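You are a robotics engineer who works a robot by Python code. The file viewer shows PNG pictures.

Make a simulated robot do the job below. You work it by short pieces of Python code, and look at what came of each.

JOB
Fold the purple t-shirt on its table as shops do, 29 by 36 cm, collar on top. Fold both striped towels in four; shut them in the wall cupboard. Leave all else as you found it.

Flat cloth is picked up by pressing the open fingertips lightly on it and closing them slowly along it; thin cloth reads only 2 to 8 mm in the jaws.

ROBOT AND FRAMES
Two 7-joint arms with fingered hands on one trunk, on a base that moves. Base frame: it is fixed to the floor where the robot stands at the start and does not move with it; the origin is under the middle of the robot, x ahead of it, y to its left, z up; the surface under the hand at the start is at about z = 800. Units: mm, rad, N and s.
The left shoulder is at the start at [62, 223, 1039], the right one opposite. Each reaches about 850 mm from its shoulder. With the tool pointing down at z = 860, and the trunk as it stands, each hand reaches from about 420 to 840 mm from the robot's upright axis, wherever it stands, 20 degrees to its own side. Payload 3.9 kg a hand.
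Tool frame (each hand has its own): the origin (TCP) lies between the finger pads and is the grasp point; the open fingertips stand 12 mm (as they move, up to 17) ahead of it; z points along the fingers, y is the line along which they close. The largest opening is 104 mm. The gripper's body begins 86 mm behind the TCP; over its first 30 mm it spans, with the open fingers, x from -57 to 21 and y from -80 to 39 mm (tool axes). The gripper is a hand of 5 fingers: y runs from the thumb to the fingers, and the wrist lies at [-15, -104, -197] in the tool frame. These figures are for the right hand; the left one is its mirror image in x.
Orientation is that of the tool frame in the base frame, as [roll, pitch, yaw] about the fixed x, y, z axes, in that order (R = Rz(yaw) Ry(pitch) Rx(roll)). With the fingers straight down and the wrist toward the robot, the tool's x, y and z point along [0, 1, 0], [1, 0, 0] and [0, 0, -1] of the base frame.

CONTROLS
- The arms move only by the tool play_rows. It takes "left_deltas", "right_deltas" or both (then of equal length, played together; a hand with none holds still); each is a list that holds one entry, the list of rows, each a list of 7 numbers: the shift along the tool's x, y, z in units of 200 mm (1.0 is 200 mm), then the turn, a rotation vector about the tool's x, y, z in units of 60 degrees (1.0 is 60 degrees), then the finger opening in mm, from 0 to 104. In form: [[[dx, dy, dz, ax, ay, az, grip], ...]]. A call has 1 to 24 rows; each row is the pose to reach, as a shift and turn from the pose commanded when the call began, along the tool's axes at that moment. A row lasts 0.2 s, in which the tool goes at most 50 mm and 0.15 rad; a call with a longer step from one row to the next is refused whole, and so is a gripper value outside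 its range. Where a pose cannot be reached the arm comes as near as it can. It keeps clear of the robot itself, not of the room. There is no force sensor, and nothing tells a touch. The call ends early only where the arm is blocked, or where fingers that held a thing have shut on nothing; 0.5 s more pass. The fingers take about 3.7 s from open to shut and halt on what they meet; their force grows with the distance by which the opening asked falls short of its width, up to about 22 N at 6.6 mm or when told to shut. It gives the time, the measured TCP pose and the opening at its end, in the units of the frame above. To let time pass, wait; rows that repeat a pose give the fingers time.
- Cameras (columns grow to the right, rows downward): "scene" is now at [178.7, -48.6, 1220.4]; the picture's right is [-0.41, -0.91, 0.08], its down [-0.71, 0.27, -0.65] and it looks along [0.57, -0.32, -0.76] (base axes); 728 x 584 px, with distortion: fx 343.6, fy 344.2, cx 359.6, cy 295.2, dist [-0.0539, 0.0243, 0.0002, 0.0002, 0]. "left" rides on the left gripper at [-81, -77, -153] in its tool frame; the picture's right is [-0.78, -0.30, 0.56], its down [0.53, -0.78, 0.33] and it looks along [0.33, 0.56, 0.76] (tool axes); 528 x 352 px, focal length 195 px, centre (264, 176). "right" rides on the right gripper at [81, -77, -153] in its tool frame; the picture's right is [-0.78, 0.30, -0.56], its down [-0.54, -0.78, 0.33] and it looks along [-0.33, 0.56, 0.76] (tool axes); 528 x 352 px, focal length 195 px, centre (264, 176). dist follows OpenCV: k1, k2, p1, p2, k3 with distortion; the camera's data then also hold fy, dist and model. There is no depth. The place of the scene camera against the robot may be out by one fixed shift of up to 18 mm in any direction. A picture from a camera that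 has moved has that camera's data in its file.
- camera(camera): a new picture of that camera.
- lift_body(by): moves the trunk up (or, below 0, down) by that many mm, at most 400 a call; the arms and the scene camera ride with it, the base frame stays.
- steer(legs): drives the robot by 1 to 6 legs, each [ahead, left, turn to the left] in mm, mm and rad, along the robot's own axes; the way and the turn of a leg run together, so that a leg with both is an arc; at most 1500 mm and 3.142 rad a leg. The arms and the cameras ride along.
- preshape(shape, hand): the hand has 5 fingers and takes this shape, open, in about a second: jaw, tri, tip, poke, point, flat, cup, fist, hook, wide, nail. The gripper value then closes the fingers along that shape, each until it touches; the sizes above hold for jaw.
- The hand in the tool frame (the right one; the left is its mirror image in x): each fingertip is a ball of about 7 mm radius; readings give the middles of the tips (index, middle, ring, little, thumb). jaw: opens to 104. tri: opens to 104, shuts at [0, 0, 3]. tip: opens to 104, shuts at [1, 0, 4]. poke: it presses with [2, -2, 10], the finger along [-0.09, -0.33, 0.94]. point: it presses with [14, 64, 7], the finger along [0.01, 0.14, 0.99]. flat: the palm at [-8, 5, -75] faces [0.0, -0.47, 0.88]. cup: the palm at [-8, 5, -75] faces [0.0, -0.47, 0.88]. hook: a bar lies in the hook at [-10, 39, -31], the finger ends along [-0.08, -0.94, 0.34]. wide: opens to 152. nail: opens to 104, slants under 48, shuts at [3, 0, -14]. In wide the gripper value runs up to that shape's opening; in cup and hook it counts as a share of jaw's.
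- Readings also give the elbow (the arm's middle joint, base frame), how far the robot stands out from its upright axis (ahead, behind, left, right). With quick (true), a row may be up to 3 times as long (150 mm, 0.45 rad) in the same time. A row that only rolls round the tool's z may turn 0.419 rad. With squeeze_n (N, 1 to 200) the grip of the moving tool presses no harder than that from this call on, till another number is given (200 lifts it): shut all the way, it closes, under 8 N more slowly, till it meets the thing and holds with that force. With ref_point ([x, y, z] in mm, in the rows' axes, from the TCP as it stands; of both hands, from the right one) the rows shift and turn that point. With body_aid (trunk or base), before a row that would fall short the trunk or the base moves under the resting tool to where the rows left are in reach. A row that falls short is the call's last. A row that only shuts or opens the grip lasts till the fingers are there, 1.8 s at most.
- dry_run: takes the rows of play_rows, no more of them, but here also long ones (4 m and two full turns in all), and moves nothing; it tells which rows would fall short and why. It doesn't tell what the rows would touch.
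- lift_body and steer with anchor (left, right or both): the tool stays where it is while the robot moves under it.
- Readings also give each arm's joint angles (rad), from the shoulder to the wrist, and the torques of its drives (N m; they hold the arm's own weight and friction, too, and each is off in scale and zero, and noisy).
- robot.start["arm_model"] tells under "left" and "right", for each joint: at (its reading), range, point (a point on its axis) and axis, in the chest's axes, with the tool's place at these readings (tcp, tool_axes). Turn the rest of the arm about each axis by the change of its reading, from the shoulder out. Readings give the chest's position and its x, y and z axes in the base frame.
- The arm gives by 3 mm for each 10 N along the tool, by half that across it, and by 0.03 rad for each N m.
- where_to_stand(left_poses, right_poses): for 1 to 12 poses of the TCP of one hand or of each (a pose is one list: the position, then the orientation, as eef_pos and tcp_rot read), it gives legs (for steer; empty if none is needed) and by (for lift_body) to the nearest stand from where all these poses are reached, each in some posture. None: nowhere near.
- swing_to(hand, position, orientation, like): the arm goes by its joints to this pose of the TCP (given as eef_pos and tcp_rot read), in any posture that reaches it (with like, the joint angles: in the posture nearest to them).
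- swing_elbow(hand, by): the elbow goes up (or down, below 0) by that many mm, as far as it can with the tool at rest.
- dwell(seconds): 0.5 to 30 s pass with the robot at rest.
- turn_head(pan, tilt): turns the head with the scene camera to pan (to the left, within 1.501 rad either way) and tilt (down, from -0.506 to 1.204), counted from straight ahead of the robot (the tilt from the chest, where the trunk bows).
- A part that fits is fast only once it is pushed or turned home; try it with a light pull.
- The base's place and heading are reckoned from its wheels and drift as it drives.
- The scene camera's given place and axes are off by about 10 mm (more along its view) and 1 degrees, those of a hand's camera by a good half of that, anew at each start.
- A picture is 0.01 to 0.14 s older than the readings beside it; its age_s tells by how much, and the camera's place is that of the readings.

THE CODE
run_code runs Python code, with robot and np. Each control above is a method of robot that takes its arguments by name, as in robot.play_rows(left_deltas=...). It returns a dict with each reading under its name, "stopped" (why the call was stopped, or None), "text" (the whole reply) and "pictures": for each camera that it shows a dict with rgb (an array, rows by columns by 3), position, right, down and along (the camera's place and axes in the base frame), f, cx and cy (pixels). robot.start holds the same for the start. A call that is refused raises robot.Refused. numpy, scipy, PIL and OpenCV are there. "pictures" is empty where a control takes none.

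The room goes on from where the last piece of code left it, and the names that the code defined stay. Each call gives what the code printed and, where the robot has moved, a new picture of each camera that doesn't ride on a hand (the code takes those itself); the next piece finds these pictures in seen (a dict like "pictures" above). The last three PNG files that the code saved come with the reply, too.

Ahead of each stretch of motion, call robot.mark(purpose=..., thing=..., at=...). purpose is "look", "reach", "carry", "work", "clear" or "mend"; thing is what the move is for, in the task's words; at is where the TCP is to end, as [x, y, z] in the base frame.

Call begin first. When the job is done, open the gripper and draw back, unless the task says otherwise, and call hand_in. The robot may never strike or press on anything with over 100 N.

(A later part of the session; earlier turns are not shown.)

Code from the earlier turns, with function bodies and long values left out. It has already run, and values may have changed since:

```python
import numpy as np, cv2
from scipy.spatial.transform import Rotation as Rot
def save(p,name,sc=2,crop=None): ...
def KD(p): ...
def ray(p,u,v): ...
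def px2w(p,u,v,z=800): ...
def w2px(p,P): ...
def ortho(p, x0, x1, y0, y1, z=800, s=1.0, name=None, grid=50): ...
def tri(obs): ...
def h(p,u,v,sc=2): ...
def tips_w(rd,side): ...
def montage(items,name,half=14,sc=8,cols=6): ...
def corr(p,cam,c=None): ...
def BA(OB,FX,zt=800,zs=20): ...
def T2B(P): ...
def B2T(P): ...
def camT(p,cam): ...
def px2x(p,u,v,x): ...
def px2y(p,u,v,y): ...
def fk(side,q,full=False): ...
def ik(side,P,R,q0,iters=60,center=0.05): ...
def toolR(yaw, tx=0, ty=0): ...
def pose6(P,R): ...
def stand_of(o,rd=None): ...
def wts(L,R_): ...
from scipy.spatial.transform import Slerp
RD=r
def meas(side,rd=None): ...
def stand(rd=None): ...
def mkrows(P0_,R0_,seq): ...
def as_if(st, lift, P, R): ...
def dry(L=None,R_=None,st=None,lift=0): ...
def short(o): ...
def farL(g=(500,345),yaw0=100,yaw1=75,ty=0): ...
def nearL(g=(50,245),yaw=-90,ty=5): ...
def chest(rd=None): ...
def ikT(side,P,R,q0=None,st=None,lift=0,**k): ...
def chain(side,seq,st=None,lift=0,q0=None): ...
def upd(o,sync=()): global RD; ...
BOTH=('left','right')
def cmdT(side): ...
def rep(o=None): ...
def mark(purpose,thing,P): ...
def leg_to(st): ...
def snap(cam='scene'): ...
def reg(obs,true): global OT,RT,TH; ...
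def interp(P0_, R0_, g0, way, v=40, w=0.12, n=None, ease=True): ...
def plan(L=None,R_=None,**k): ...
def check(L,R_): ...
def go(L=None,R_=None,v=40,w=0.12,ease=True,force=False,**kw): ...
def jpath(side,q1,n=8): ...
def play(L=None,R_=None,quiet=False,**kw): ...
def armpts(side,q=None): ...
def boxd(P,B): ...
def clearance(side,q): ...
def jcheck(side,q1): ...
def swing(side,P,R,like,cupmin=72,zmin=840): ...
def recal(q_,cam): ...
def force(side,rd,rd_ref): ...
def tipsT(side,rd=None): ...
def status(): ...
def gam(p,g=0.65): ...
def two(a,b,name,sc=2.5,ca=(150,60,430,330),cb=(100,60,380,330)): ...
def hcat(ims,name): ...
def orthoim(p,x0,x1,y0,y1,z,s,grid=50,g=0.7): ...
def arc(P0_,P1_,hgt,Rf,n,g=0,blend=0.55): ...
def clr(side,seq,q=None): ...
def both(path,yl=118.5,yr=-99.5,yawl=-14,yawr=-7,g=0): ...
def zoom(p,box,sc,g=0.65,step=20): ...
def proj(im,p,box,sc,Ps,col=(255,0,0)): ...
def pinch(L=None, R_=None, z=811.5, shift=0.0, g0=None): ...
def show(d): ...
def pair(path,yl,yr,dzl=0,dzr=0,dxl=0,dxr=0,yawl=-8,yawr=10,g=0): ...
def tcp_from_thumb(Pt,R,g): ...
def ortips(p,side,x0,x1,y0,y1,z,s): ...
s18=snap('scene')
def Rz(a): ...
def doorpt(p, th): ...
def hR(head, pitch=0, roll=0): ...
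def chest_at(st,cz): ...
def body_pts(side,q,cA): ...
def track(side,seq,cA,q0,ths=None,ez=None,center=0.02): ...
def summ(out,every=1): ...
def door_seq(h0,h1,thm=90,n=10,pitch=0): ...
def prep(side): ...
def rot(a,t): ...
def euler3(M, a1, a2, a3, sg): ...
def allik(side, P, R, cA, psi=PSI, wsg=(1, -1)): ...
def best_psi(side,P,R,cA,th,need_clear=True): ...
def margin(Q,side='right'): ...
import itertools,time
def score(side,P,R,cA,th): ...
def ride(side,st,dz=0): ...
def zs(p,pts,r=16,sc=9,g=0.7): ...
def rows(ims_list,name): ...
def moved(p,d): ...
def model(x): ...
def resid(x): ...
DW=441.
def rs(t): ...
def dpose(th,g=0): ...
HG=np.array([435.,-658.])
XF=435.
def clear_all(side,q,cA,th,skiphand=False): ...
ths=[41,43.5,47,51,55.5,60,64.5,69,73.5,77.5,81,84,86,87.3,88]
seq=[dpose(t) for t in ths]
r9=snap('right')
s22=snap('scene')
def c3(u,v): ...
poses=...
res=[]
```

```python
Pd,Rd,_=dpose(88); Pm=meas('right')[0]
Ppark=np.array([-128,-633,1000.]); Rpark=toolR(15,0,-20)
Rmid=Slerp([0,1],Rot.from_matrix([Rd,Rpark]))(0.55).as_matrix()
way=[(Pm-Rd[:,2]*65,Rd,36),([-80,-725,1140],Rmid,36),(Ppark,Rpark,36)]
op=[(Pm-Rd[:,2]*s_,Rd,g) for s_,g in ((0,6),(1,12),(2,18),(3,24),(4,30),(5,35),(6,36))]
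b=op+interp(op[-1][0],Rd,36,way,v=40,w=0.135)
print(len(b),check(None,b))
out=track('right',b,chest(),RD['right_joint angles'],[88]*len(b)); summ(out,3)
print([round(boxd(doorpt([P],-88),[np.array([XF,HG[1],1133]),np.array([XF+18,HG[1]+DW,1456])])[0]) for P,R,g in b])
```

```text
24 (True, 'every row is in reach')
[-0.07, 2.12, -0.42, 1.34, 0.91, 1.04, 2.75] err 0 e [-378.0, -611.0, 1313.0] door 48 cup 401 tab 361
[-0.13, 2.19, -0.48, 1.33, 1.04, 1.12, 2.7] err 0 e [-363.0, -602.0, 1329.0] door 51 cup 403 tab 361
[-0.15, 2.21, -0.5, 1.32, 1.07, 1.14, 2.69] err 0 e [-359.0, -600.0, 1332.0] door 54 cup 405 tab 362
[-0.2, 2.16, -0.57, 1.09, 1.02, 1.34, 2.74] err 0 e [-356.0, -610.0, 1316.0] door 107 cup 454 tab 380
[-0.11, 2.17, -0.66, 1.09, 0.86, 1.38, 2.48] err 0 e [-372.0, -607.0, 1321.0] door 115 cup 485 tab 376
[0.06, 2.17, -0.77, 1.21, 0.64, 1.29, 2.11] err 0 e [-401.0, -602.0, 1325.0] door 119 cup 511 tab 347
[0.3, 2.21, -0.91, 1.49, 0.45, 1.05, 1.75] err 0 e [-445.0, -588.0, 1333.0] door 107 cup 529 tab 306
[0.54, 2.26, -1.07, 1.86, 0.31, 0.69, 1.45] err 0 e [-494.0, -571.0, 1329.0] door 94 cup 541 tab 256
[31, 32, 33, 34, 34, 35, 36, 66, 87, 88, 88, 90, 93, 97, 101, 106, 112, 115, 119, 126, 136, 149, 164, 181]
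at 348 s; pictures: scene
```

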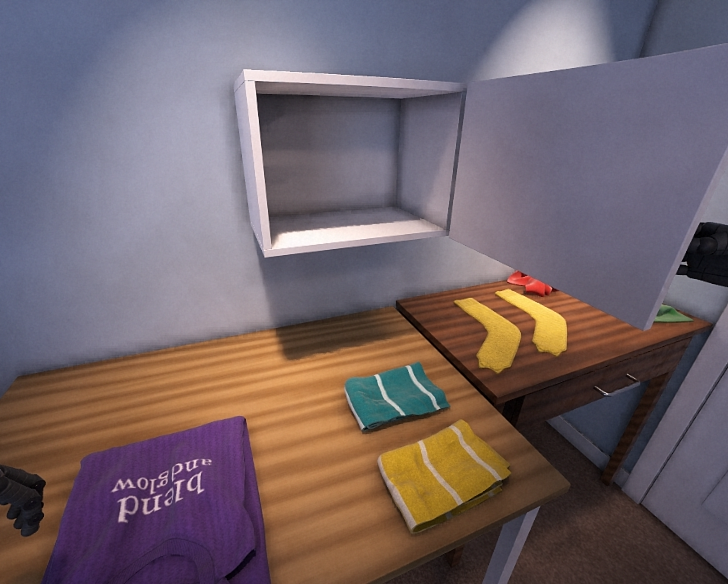

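```python
qr=out[8]['q']
def doord(P,th=88): return boxd(doorpt(np.atleast_2d(P),-th),[np.array([XF-44,HG[1],1133]),np.array([XF+18,HG[1]+DW,1456])])
for Pp,Rp in [(Ppark,Rpark),([-150,-720,1020],toolR(20,0,-30)),([-100,-780,1050],toolR(20,0,-30))]:
  Q,ps=allik('right',Pp,Rp,chest(),psi=np.radians([30,45,60,75]))
  for q1,p_ in zip(Q,ps):
    if q1[5]>0: continue
    qs=[qr+(q1-qr)*s_ for s_ in np.linspace(0,1,9)]
    print(Pp,round(p_),q1.round(2),'door',min(round(clear_all('right',q,chest(),88)[0]['door']) for q in qs),[ (armpts('right',q)[2].round().tolist(),round(doord(armpts('right',q)[2])[0])) for q in qs[:8:2]])
```

```text
[-128. -633. 1000.] 30 [-0.2  0.8  1.1  2.1  1.5 -1.6 -0.6] door 31 [([10.0, -730.0, 1241.0], 43), ([89.0, -760.0, 1154.0], 70), ([100.0, -735.0, 1082.0], 68), ([21.0, -678.0, 1042.0], 91)]
[-128. -633. 1000.] 45 [-0.5  0.9  1.2  2.1  1.7 -1.3 -0.6] door 30 [([10.0, -730.0, 1241.0], 43), ([91.0, -750.0, 1145.0], 60), ([100.0, -726.0, 1064.0], 78), ([22.0, -673.0, 1023.0], 110)]
[-128. -633. 1000.] 60 [-0.8  0.9  1.3  2.1  1.8 -1.1 -0.6] door 30 [([10.0, -730.0, 1241.0], 43), ([94.0, -739.0, 1134.0], 49), ([100.0, -717.0, 1043.0], 94), ([19.0, -671.0, 1003.0], 130)]
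[-150, -720, 1020] 30 [-0.3  0.9  1.2  1.7  1.8 -1.5 -0.9] door 75 [([10.0, -730.0, 1241.0], 43), ([85.0, -797.0, 1187.0], 107), ([82.0, -823.0, 1110.0], 135), ([-2.0, -779.0, 1054.0], 121)]
[-150, -720, 1020] 45 [-0.6  0.9  1.3  1.7  1.9 -1.3 -1. ] door 72 [([10.0, -730.0, 1241.0], 43), ([88.0, -791.0, 1172.0], 101), ([84.0, -816.0, 1080.0], 137), ([-1.0, -775.0, 1025.0], 139)]
[-150, -720, 1020] 60 [-0.9  1.   1.3  1.7  2.1 -1.1 -1.1] door 72 [([10.0, -730.0, 1241.0], 43), ([91.0, -785.0, 1156.0], 95), ([83.0, -811.0, 1048.0], 148), ([-6.0, -773.0, 994.0], 163)]
[-100, -780, 1050] 30 [-0.   1.1  1.   1.4  1.7 -1.5 -1. ] door 104 [([10.0, -730.0, 1241.0], 43), ([73.0, -828.0, 1225.0], 139), ([62.0, -892.0, 1158.0], 202), ([1.0, -855.0, 1084.0], 175)]
[-100, -780, 1050] 45 [-0.3  1.2  1.1  1.4  1.9 -1.4 -1.1] door 103 [([10.0, -730.0, 1241.0], 43), ([80.0, -820.0, 1213.0], 131), ([73.0, -882.0, 1134.0], 192), ([9.0, -847.0, 1063.0], 175)]
[-100, -780, 1050] 60 [-0.7  1.2  1.2  1.4  2.2 -1.2 -1.2] door 94 [([10.0, -730.0, 1241.0], 43), ([91.0, -811.0, 1197.0], 121), ([84.0, -870.0, 1103.0], 183), ([14.0, -840.0, 1033.0], 182)]
at 348 s; pictures: none, as the robot has not moved
```

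```python
ST2=(-155,-390,-18); CZ2=1198
P1=Pm-Rd[:,2]*95; qr=ikT('right',P1,Rd,qr,center=0)[0]; print(qr.round(2))
def alongdrive(side,q):
    s0=stand(); return [round(min(clear_all(side,q,chest_at(s0+(np.array(ST2)-s0)*t,1153),88)[0].values())) for t in np.linspace(0,1,6)]
for q1 in ([0.1,0.9,0.5,1.6,1.3,-1.2,0.3],[0.0,0.8,0.6,1.7,1.3,-1.0,0.5],[0.0,0.9,0.7,1.7,1.3,-0.8,0.8],[-0.1,0.7,0.5,1.7,1.2,-0.8,0.8]):
    q1=np.array(q1); qs=[qr+(q1-qr)*s_ for s_ in np.linspace(0,1,9)]
    e,w,p,R=armpts('right',q1); cA=chest_at(ST2,CZ2); p2,R2=fk('right',q1)
    print(q1,'door',min(round(clear_all('right',q,chest(),88)[0]['door']) for q in qs),'tcpd',[round(doord(armpts('right',q)[2])[0]) for q in qs],'\n   ',p.round(),R[:,2].round(1),R[:,1].round(1),'later',(cA[0]+cA[1]@p2).round(),alongdrive('right',q1))
    print('   ',[armpts('right',q)[2].round().tolist() for q in qs[::2]])
```

```text
[-0.3  2.1 -0.5  1.   1.   1.4  2.9]
[ 0.1  0.9  0.5  1.6  1.3 -1.2  0.3] door 48 tcpd [70, 113, 149, 171, 185, 191, 192, 193, 200] 
    [  19. -685.  933.] [ 0.4  0.5 -0.8] [ 0.8 -0.5  0.1] later [  125. -1012.   979.] [50, 71, 125, 186, 166, 121]
    [[-8.0, -757.0, 1241.0], [41.0, -837.0, 1163.0], [65.0, -859.0, 1060.0], [64.0, -795.0, 972.0], [19.0, -685.0, 933.0]]
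[ 0.   0.8  0.6  1.7  1.3 -1.   0.5] door 59 tcpd [70, 105, 131, 146, 156, 161, 163, 166, 177] 
    [  28. -682.  956.] [ 0.6  0.5 -0.6] [ 0.7 -0.7  0.1] later [  135. -1010.  1002.] [66, 81, 129, 188, 166, 121]
    [[-8.0, -757.0, 1241.0], [42.0, -820.0, 1157.0], [72.0, -830.0, 1065.0], [72.0, -773.0, 993.0], [28.0, -682.0, 956.0]]
[ 0.   0.9  0.7  1.7  1.3 -0.8  0.8] door 98 tcpd [70, 97, 118, 131, 133, 126, 112, 95, 82] 
    [  29. -742. 1071.] [ 0.8  0.4 -0.4] [ 0.5 -0.9  0.2] later [  128. -1070.  1117.] [98, 130, 177, 218, 166, 121]
    [[-8.0, -757.0, 1241.0], [44.0, -807.0, 1187.0], [74.0, -823.0, 1137.0], [73.0, -797.0, 1099.0], [29.0, -742.0, 1071.0]]
[-0.1  0.7  0.5  1.7  1.2 -0.8  0.8] door 98 tcpd [70, 104, 126, 147, 172, 194, 214, 232, 250] 
    [  36. -664.  883.] [ 0.7  0.5 -0.5] [ 0.6 -0.8 -0.1] later [ 144. -993.  929.] [44, 90, 146, 201, 166, 121]
    [[-8.0, -757.0, 1241.0], [33.0, -814.0, 1129.0], [60.0, -815.0, 1017.0], [65.0, -757.0, 930.0], [36.0, -664.0, 883.0]]
at 348 s; pictures: none, as the robot has not moved
```

```python
q1=np.array([-0.12,0.85,0.6,1.7,1.3,-1.0,0.5]); e,w,Pp,Rp=armpts('right',q1); print(Pp.round())
mark('clear','wall cupboard door',Pp)
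b=op+interp(op[-1][0],Rd,36,[(P1,Rd,40)],v=30)
if check(None,b)[0] and play(None,b):
    s23=snap('scene')
    qr=np.array(RD['right_joint angles']); qs=[qr+(q1-qr)*s_ for s_ in np.linspace(0,1,13)]
    dc=[round(clear_all('right',q,chest(),90)[0]['door']) for q in qs]; dt=[round(doord(armpts('right',q)[2])[0]) for q in qs]
    print(dc,dt)
    print('door corner now',np.abs(s23['rgb'][300:345,630:670].astype(int)-s22['rgb'][300:345,630:670]).mean())
    hcat([zoom(s22,(600,180,728,360),4),zoom(s23,(600,180,728,360),4)],'a')
```

```text
[   3. -686.  918.]
t 352.4 stopped None stand [-357.  -103.2  -10.3] chest [-370.6 -102.7 1152.5]
  left [118.2 146.2 955.7] err [-0.6 -1.9  0.8] rot 0.1 open 43.5 q [1.04, 1.43, -0.92, 2.0, 1.63, -1.03, -0.18] elbow [-178.  418. 1126.]
  right [  -8.9 -758.4 1240.1] err [-0.7 -1.7 -1.3] rot 0.2 open 40.7 q [-0.14, 1.99, -0.36, 0.98, 0.73, 1.26, 2.95] elbow [-381. -634. 1271.]
[117, 131, 141, 147, 145, 143, 125, 107, 89, 75, 66, 68, 83] [70, 88, 106, 123, 136, 146, 155, 164, 173, 182, 192, 202, 215]
door corner now 10.786666666666667
at 352 s; pictures: scene, a.png
```

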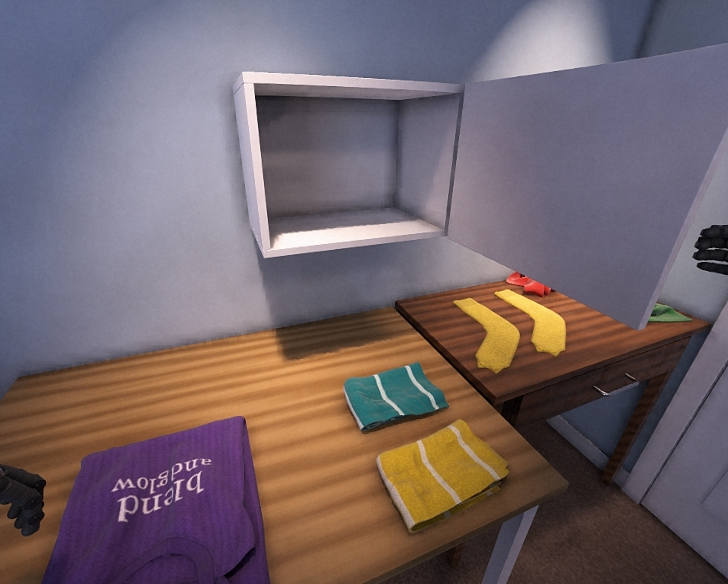

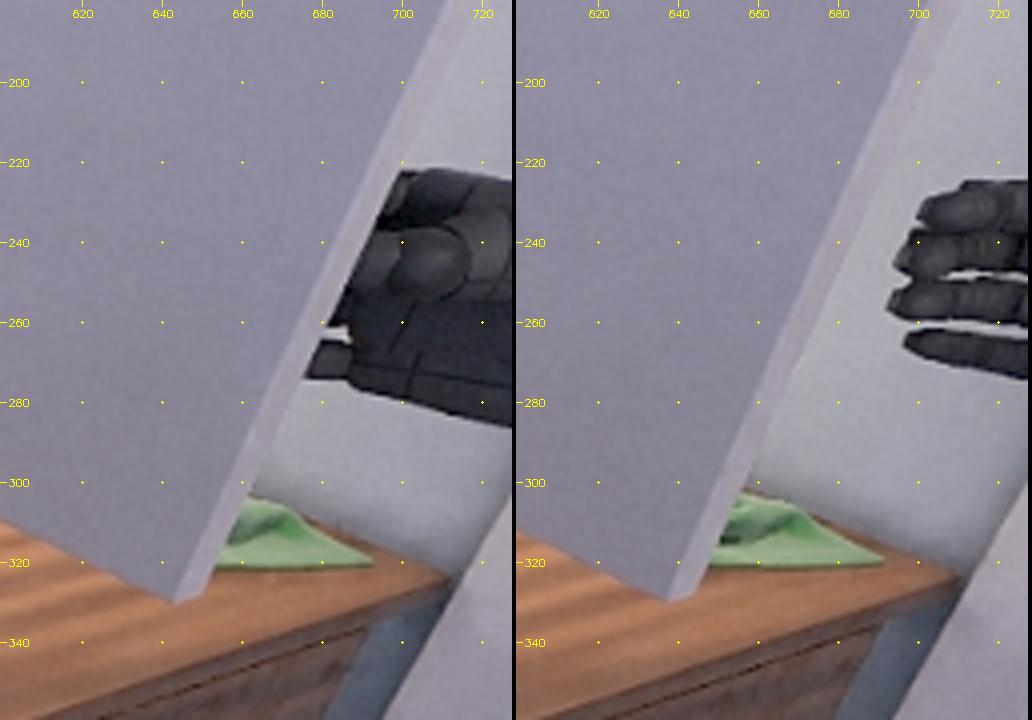

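```python
p6=pose6(Pp,Rp)
o=robot.swing_to(hand='right',position=list(p6[:3]),orientation=list(p6[3:]),like=q1.tolist()); upd(o,('right',)); rep()
print([px2w(s18,u,v,0).round() for u,v in [(415,512),(418,519),(427,516)]],[px2w(s18,u,v,740).round() for u,v in [(448,483),(480,483)]])
print([px2w(s22,u,v,740).round() for u,v in [(503,522),(524,511),(538,505)]])
save(zoom(s18,(250,460,520,584),5),'a',sc=1)
for st in [(-165,-365,-21),(-160,-350,-24),(-150,-340,-22),(-170,-380,-22)]:
    cA=chest_at(st,1198); m=[]
    for k,(P,R) in poses.items():
        Q,ps=allik('left',P,R,cA,psi=np.radians([30,45,60,75,90])); Q=Q[Q[:,5]<0]
        m.append(margin(Q,'left').max() if len(Q) else -1)
    print(st,np.round(m,2).tolist(),round(np.hypot(st[0]-10,st[1]+590)))
```

```text
t 356.0 stopped None stand [-357.  -103.2  -10.3] chest [-370.9 -101.9 1153.2]
  left [118.  146.8 955.7] err [-0.8 -1.3  0.8] rot 0.1 open 43.5 q [1.04, 1.43, -0.92, 2.0, 1.63, -1.03, -0.18] elbow [-178.  418. 1127.]
  right [   3.6 -685.3  918.1] err [0. 0. 0.] rot 0.0 open 40.7 q [-0.11, 0.84, 0.59, 1.71, 1.28, -1.0, 0.52] elbow [-432. -574.  943.]
[array([  36., -602.,    0.]), array([  16., -609.,    0.]), array([  24., -640.,    0.])] [array([   4., -554.,  740.]), array([   3., -604.,  740.])]
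[array([  12., -527.,  740.]), array([  13., -578.,  740.]), array([  11., -611.,  740.])]
(-165, -365, -21) [0.24, 0.92, 0.31, -1.0, 0.54, 0.14, 0.96, 0.53, 0.22] 285
(-160, -350, -24) [0.2, 0.86, 0.31, -1.0, 0.56, 0.13, 1.01, 0.49, 0.19] 294
(-150, -340, -22) [0.21, 0.86, 0.29, -1.0, 0.49, 0.15, 0.96, 0.5, 0.21] 297
(-170, -380, -22) [0.23, 0.92, 0.27, -1.0, 0.6, 0.11, 0.98, 0.51, 0.2] 277
at 356 s; pictures: scene, a.png
```

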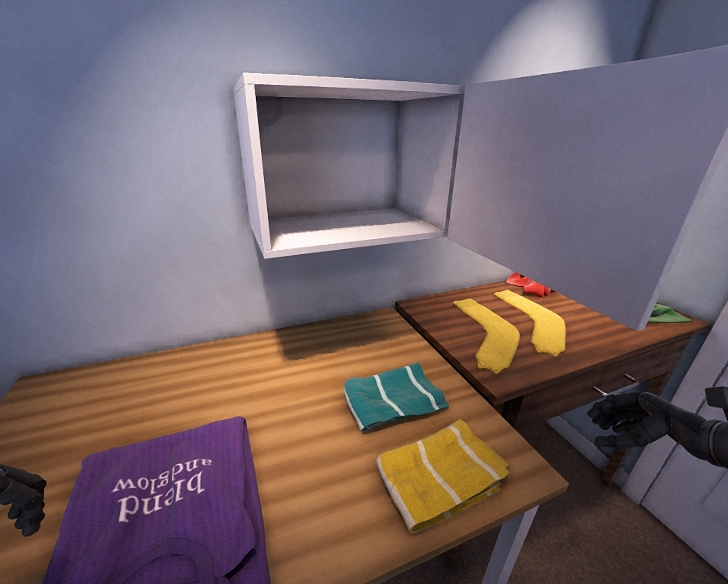

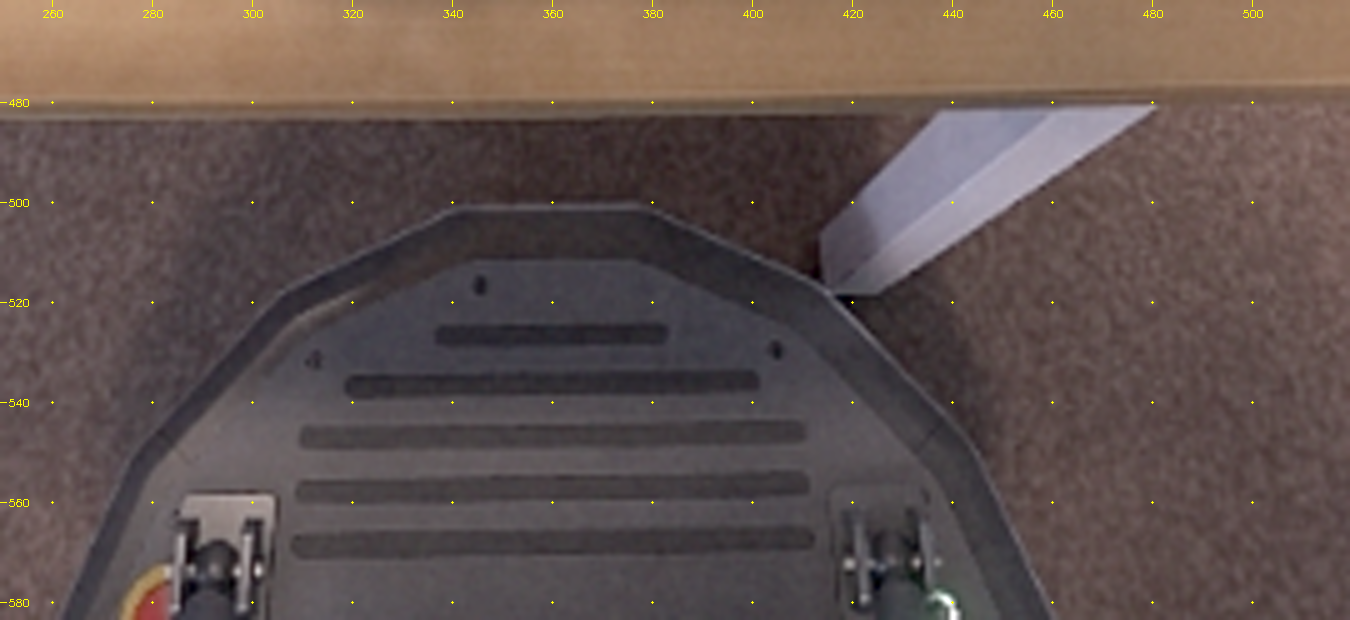

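```python
poses=dict(py=([112,-345,815],toolR(-90,-15)),pt=([320,-352,815],toolR(-90,-15)),
  m1=([400,-420,1365],toolR(0,0,-80)),d1=([680,-510,1365],toolR(0,0,-80)),e1=([490,-510,1173],toolR(0,0,-60)),
  m2=([400,-335,1365],toolR(0,0,-80)),d2=([680,-335,1365],toolR(0,0,-80)),e2=([490,-335,1173],toolR(0,0,-60)),o2=([410,-335,1173],toolR(0,0,-60)))
res=[]
for x,y,hd,cz in itertools.product([-110,-130,-150],[-320,-350,-380],[-28,-22,-16,-10],[1153,1200]):
    if np.hypot(x-18,y+605)<283: continue
    cA=chest_at((x,y,hd),cz); m=[]
    for k,(P,R) in poses.items():
        Q,ps=allik('left',P,R,cA,psi=np.radians([30,45,60,75,90])); Q=Q[Q[:,5]<0]
        m.append(margin(Q,'left').max() if len(Q) else -1)
    c,A=cA; bp=np.array([c+A@v for v in ([39,-221,0],[39,-110,0],[20,0,0],[90,0,180])]); br=np.array([80,110,140,110])
    dd=(boxd(doorpt(bp,-87),[np.array([XF,HG[1],1133]),np.array([XF+18,HG[1]+DW,1456])])-br).min()
    res.append((round(float(np.sort(m)[:3]@[1,0.1,0.01]),2),x,y,hd,cz,round(dd),np.round(m,2).tolist()))
res.sort(reverse=True); print(list(poses))
for r_ in res[:14]: print(r_)
```

```text
['py', 'pt', 'm1', 'd1', 'e1', 'm2', 'd2', 'e2', 'o2']
(0.19, -110, -350, -16, 1200, 85, [0.17, 0.79, 0.47, 0.18, 0.46, 0.27, 0.88, 0.45, 0.21])
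(0.18, -130, -350, -22, 1200, 116, [0.16, 0.78, 0.45, 0.38, 0.51, 0.24, 0.99, 0.43, 0.18])
(0.17, -110, -320, -22, 1200, 120, [0.14, 0.72, 0.48, 0.31, 0.43, 0.26, 0.97, 0.43, 0.2])
(0.17, -150, -350, -28, 1200, 138, [0.15, 0.77, 0.42, 0.51, 0.55, 0.22, 1.11, 0.41, 0.16])
(0.15, -130, -320, -28, 1200, 148, [0.13, 0.71, 0.46, 0.49, 0.51, 0.23, 1.03, 0.4, 0.17])
(0.13, -110, -350, -22, 1200, 102, [0.12, 0.7, 0.41, 0.48, 0.5, 0.19, 1.03, 0.37, 0.13])
(0.12, -130, -350, -28, 1200, 126, [0.11, 0.69, 0.37, 0.63, 0.5, 0.17, 1.09, 0.34, 0.1])
(0.11, -110, -320, -28, 1200, 135, [0.1, 0.64, 0.42, 0.57, 0.46, 0.18, 1.04, 0.34, 0.12])
(0.06, -110, -350, -28, 1200, 112, [0.08, 0.62, 0.33, 0.69, 0.46, 0.12, 1.07, 0.28, 0.05])
(-0.96, -150, -320, -10, 1200, 110, [0.35, 1.02, 0.46, -1.0, 0.33, 0.53, 0.45, 0.67, 0.48])
(-0.96, -150, -350, -10, 1200, 100, [0.32, 1.03, 0.55, -1.0, 0.43, 0.46, 0.56, 0.69, 0.41])
(-0.97, -110, -320, -10, 1200, 75, [0.25, 0.91, 0.43, -1.0, 0.35, 0.41, 0.62, 0.61, 0.36])
(-0.97, -110, -350, -10, 1200, 62, [0.22, 0.88, 0.45, -1.0, 0.42, 0.34, 0.71, 0.54, 0.29])
(-0.97, -130, -320, -10, 1200, 92, [0.3, 0.99, 0.45, -1.0, 0.34, 0.47, 0.55, 0.66, 0.41])
at 356 s; pictures: none, as the robot has not moved
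```

```python
ST2=(-135,-355,-24)
print(alongdrive('right',np.array(RD['right_joint angles'])),alongdrive('left',np.array(RD['left_joint angles'])))
mark('reach','teal striped towel',ride('left',ST2,47)[0])
o=robot.lift_body(by=47); upd(o,BOTH); print(o['stopped'])
o=robot.steer(legs=[leg_to(ST2)]); upd(o,BOTH); print(o['stopped'])
o=robot.turn_head(pan=0.36,tilt=0.70); upd(o); rep()
s24=snap('scene'); l8=snap('left'); save(gam(s24,0.8),'a',sc=2); save(gam(l8,0.8),'b',sc=2.5)
```

```text
[82, 96, 135, 186, 183, 134] [146, 146, 146, 146, 130, 68]
None
None
t 360.9 stopped None stand [-135.  -353.5  -23.7] chest [-154.6 -344.9 1200.5]
  left [ 388.3 -222.6 1002.7] err [ 1.5 -2.2 -0.4] rot 0.1 open 43.5 q [0.72, 1.33, -0.57, 1.96, 1.56, -1.14, -0.19] elbow [ 163.  105. 1143.]
  right [   80.  -1004.4   965.1] err [ 1.4 -2.1 -1.1] rot 0.1 open 40.7 q [-0.06, 0.81, 0.57, 1.68, 1.24, -1.05, 0.49] elbow [-307. -788.  981.]
at 361 s; pictures: scene, a.png, b.png
```

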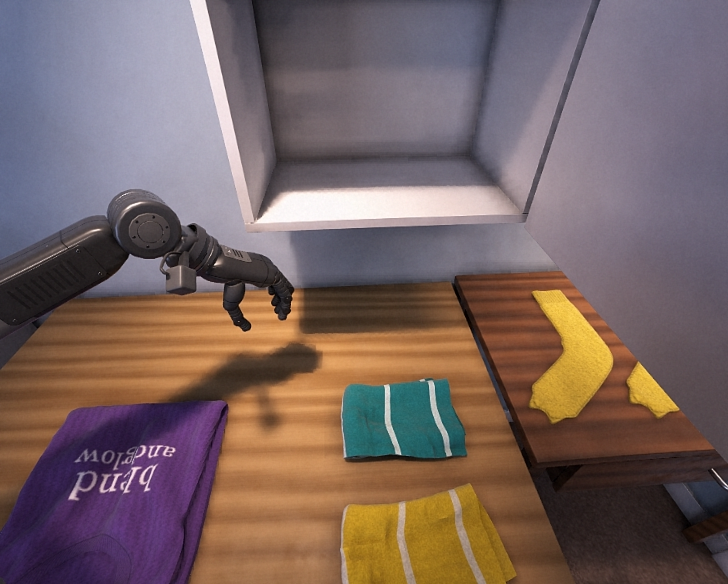

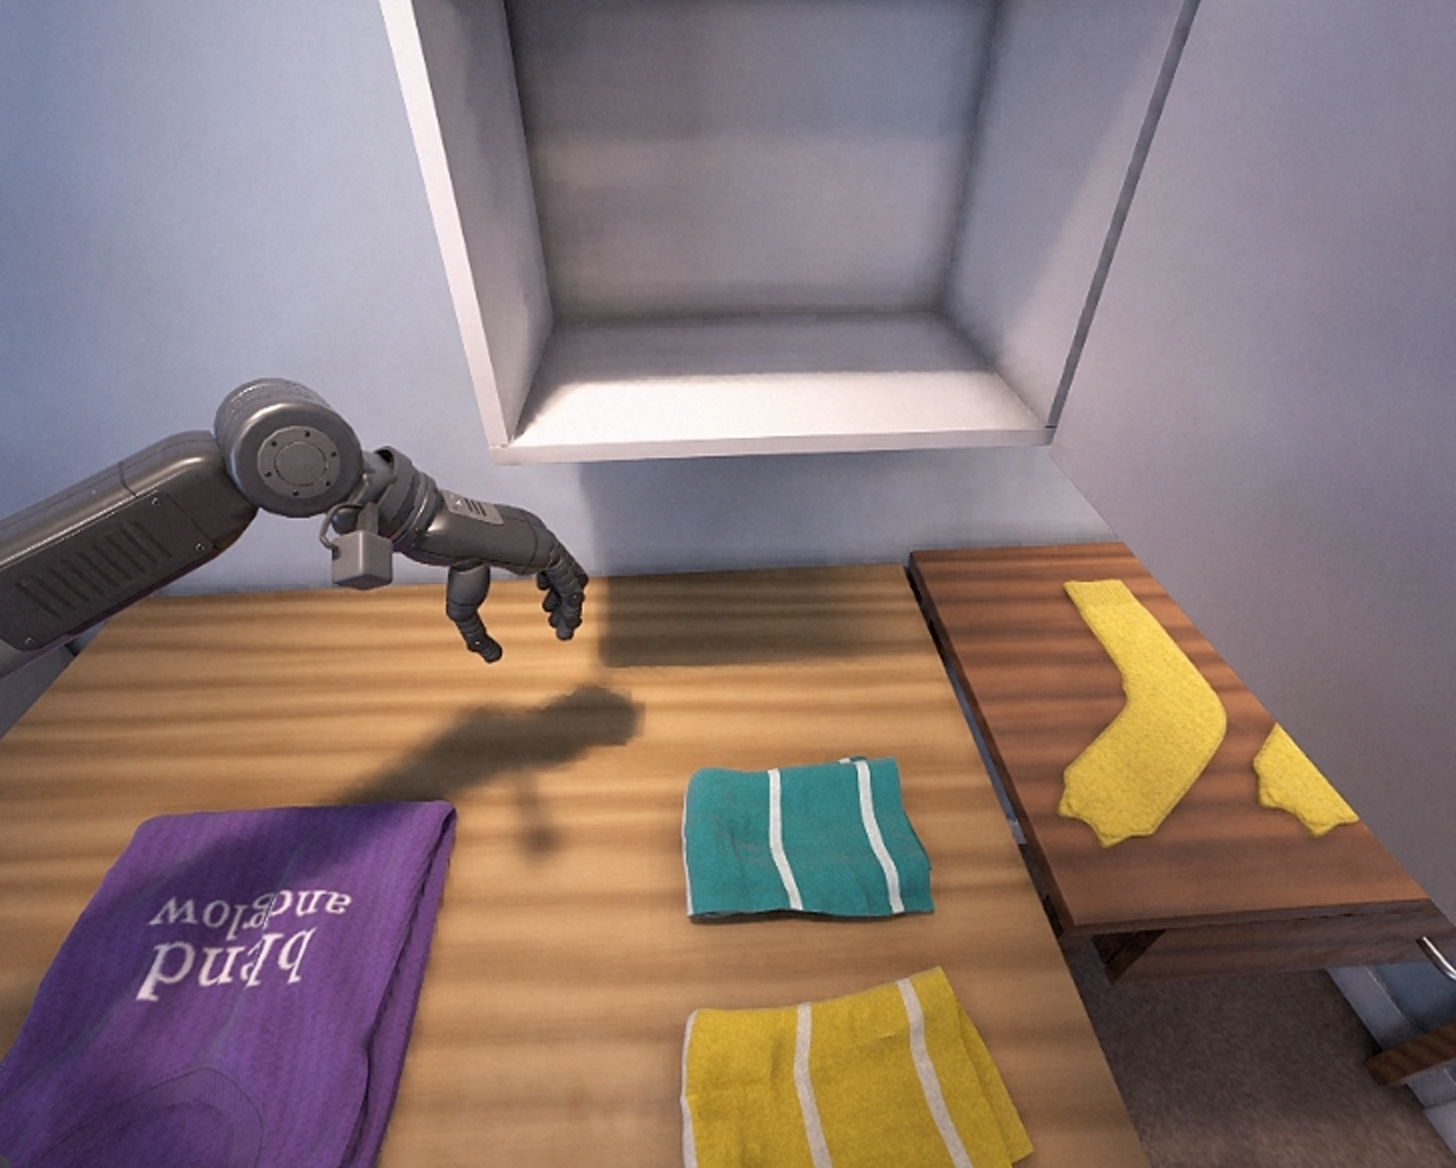

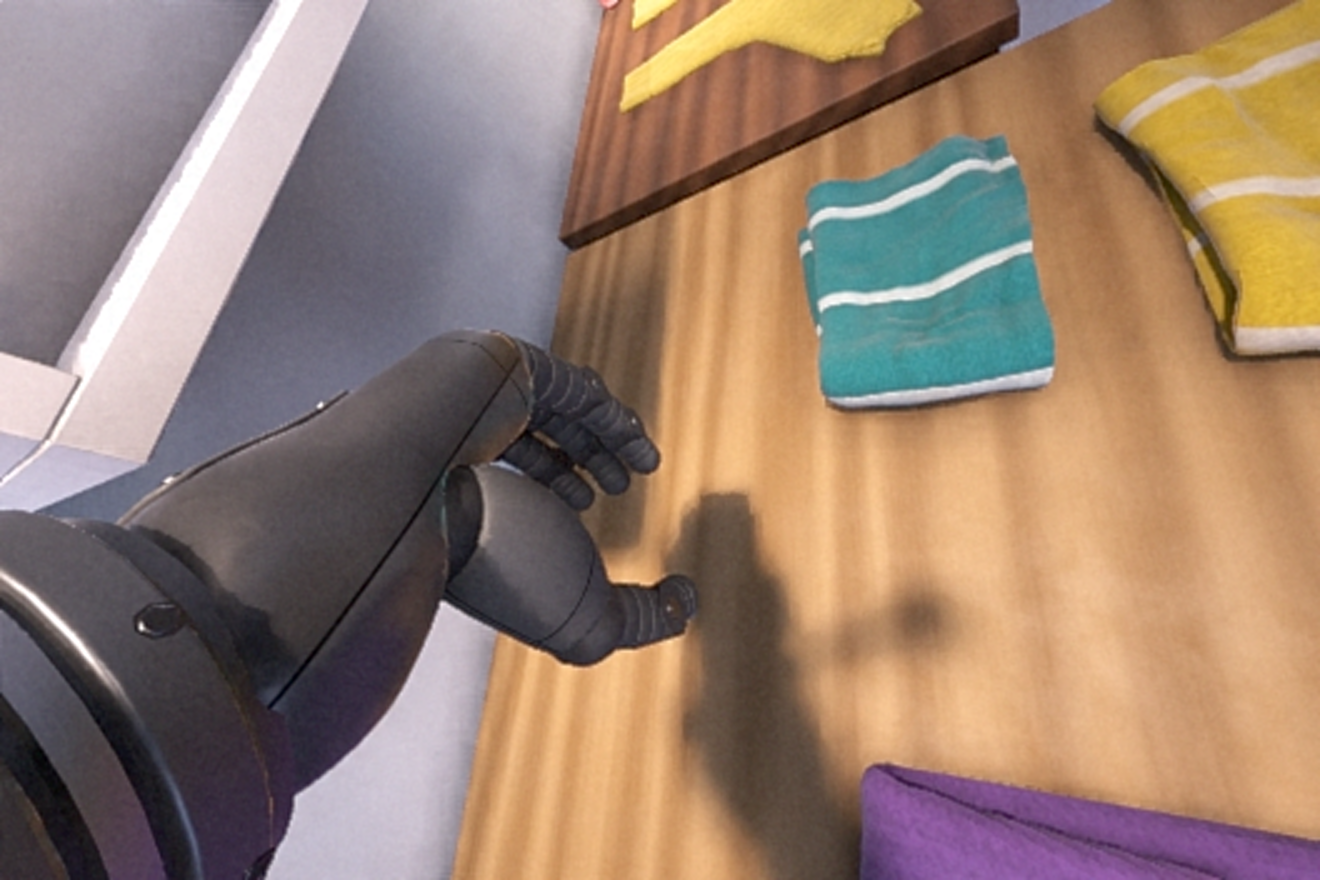

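```python
rows([zs(s24,[(451,283),(455,275),(536,463),(64,300),(249,229)]),zs(s24,[(525,218),(276,161),(470,157),(345,388),(345,456)]),zs(l8,[(24,165),(226,96),(332,160),(420,150),(55,185)])],'a')
```

```text
at 361 s; pictures: a.png
```

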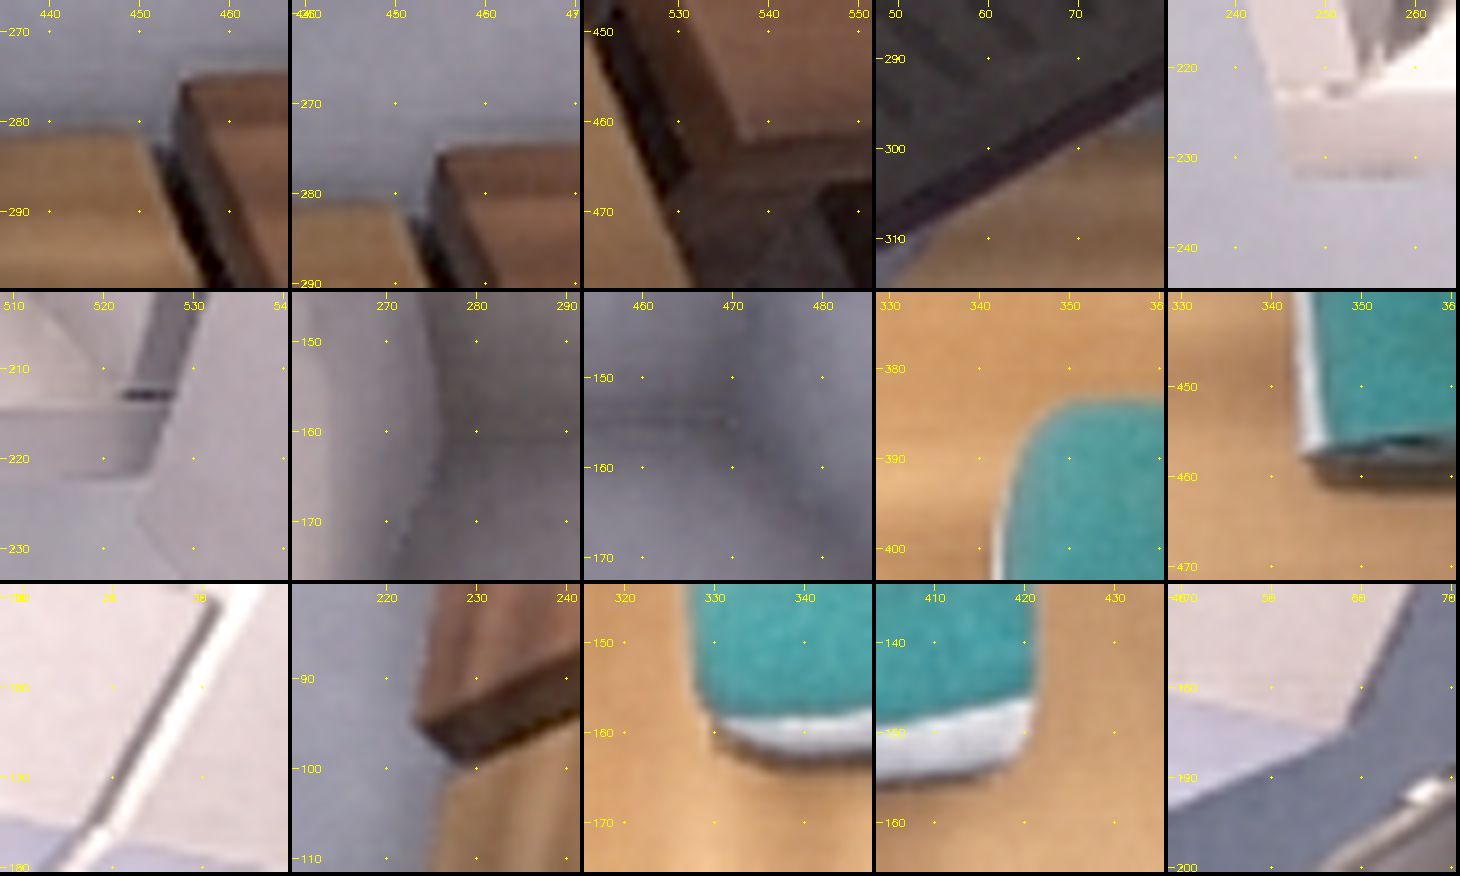

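```python
print('FR',px2w(s24,449.5,281.5,800).round(1),'DF',px2w(s24,455,275.7,821).round(1),'DN',px2w(s24,537,462,821).round(1),'left edge',px2w(s24,53,311,800).round(1))
print('outLL',tri([(s24,246.5,232),(l8,58.5,185.3)]))
print('floor LL outer',tri([(s24,244.6,223),(l8,18,175.5)]))
print('floor LL inner',tri([(s24,253.5,222.7),(l8,32,150.5)]))
print('DF',tri([(s24,455,275.7),(l8,223.3,94.7)]))
for z in (1147,1150,1153):
    print(z,[px2w(s24,u,v,z).round(0).tolist() for u,v in [(253.5,222.7),(522,214.6),(276.3,160.7),(469.5,155)]])
im1=orthoim(s24,200,440,-600,-300,815,3,grid=20,g=0.8); im2=orthoim(l8,200,440,-600,-300,815,3,grid=20,g=0.8)
hcat([np.array(im1),np.array(im2)],'a')
```

```text
FR [ 708.4 -647.4  800. ] DF [ 706.8 -659.   821. ] DN [ 202.8 -661.4  821. ] left edge [665.3 415.  800. ]
outLL (array([ 439.1, -214.4, 1135.9]), [1.3156715099026888, 1.3156715099028247])
floor LL outer (array([ 438.6, -215. , 1151.7]), [1.0451794962966443, 1.0451794962965573])
floor LL inner (array([ 436.3, -229. , 1152.2]), [1.6285476995341863, 1.6285476995340782])
DF (array([ 701.4, -656.2,  827.4]), [1.6381597219964603, 1.638159721996198])
1147 [[448.0, -225.0, 1147.0], [442.0, -635.0, 1147.0], [710.0, -226.0, 1147.0], [709.0, -636.0, 1147.0]]
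1150 [[443.0, -226.0, 1150.0], [436.0, -632.0, 1150.0], [701.0, -228.0, 1150.0], [700.0, -632.0, 1150.0]]
1153 [[437.0, -228.0, 1153.0], [431.0, -629.0, 1153.0], [693.0, -229.0, 1153.0], [691.0, -629.0, 1153.0]]
at 361 s; pictures: a.png
```

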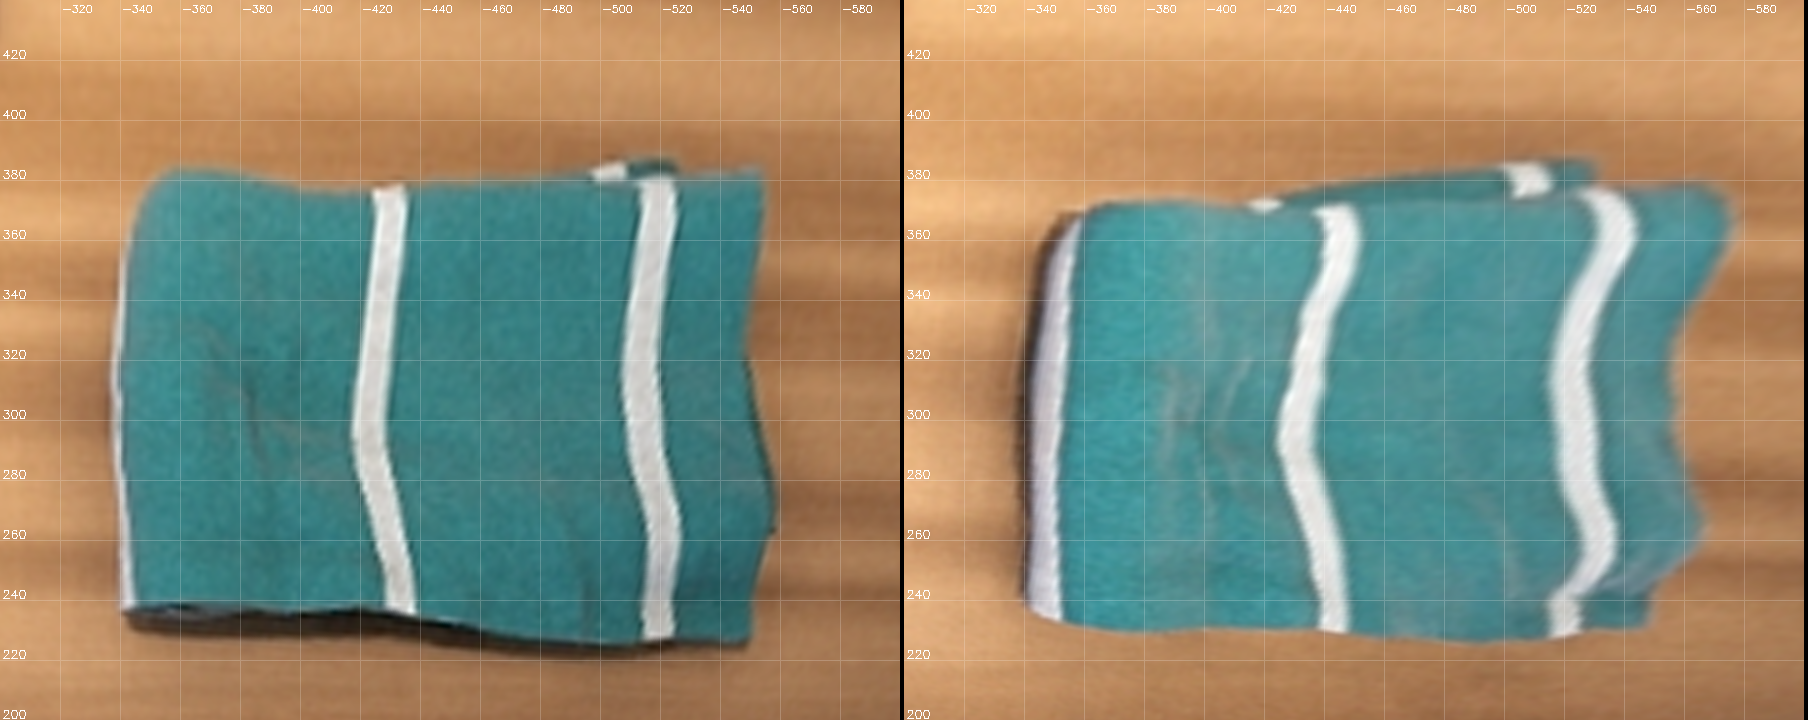

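```python
reg([[708.4,-647.4],[706.8,-659],[202.8,-661.4],[665.3,415]],[[720,-657],[717,-668],[211,-668],[678,407.5]])
s24=recal(s24,'scene'); l8=recal(l8,'left'); print(stand())
print([px2w(s24,u,v,1150.5).round(0).tolist() for u,v in [(253.5,222.7),(522,214.6),(276.3,160.7),(469.5,155)]])
print([px2w(s24,u,v,815).round(0).tolist() for u,v in [(343,457),(342,420),(343,395)]])
Rk=toolR(-90,-12)
Pa=np.array([308,-362,872.])
a,_=plan([(Pa+[8,25,45],Rk,56),(Pa,Rk,56)],None,v=35)
summ(track('left',a,chest(),RD['left_joint angles'],[87]*len(a)),2)
mark('reach','teal striped towel',[308,-366,815])
if go([(Pa+[8,25,45],Rk,56),(Pa,Rk,56)],None,v=35):
    l9=snap('left'); s25=snap('scene'); print(tipsT('left').round(1))
    save(gam(l9,0.7),'a',sc=4,crop=(130,40,460,300)); save(gam(s25,0.8),'b',sc=4,crop=(220,320,500,520))
```

```text
reg [-11.8   6.5] 0.17 res 1.6888181800151472
[-124.2 -359.7  -23.9]
[[453.0, -234.0, 1150.0], [446.0, -639.0, 1150.0], [711.0, -237.0, 1150.0], [708.0, -640.0, 1150.0]]
[[248.0, -347.0, 815.0], [317.0, -347.0, 815.0], [369.0, -350.0, 815.0]]
[0.69, 1.33, -0.58, 2.01, 1.57, -1.09, -0.21] err 0 e [173.0, 100.0, 1140.0] door 359 cup 42 tab 186
[0.63, 1.28, -0.61, 2.08, 1.58, -0.98, -0.3] err 0 e [175.0, 94.0, 1123.0] door 326 cup 69 tab 162
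[0.55, 1.17, -0.65, 2.06, 1.6, -0.91, -0.5] err 0 e [179.0, 77.0, 1088.0] door 302 cup 81 tab 123
[0.51, 1.06, -0.71, 2.01, 1.54, -0.87, -0.59] err 0 e [181.0, 57.0, 1056.0] door 297 cup 96 tab 83
t 363.5 stopped None stand [-124.2 -359.6  -23.9] chest [-144.  -351.4 1200.5]
  left [ 310.5 -363.7  870.9] err [ 2.5 -1.7 -1.1] rot 0.2 open 54.1 q [0.49, 1.02, -0.73, 1.97, 1.5, -0.85, -0.6] elbow [ 182.   46. 1043.]
  right [   88.8 -1011.5   964.9] err [ 1.3 -2.6 -1.3] rot 0.1 open 40.7 q [-0.06, 0.81, 0.57, 1.68, 1.24, -1.05, 0.49] elbow [-297. -794.  981.]
[[ 304.9 -397.8  874.2]
 [ 321.  -398.7  874.3]
 [ 338.3 -397.8  878.6]
 [ 353.1 -398.6  890.8]
 [ 309.8 -330.3  859.9]]
at 364 s; pictures: scene, a.png, b.png
```

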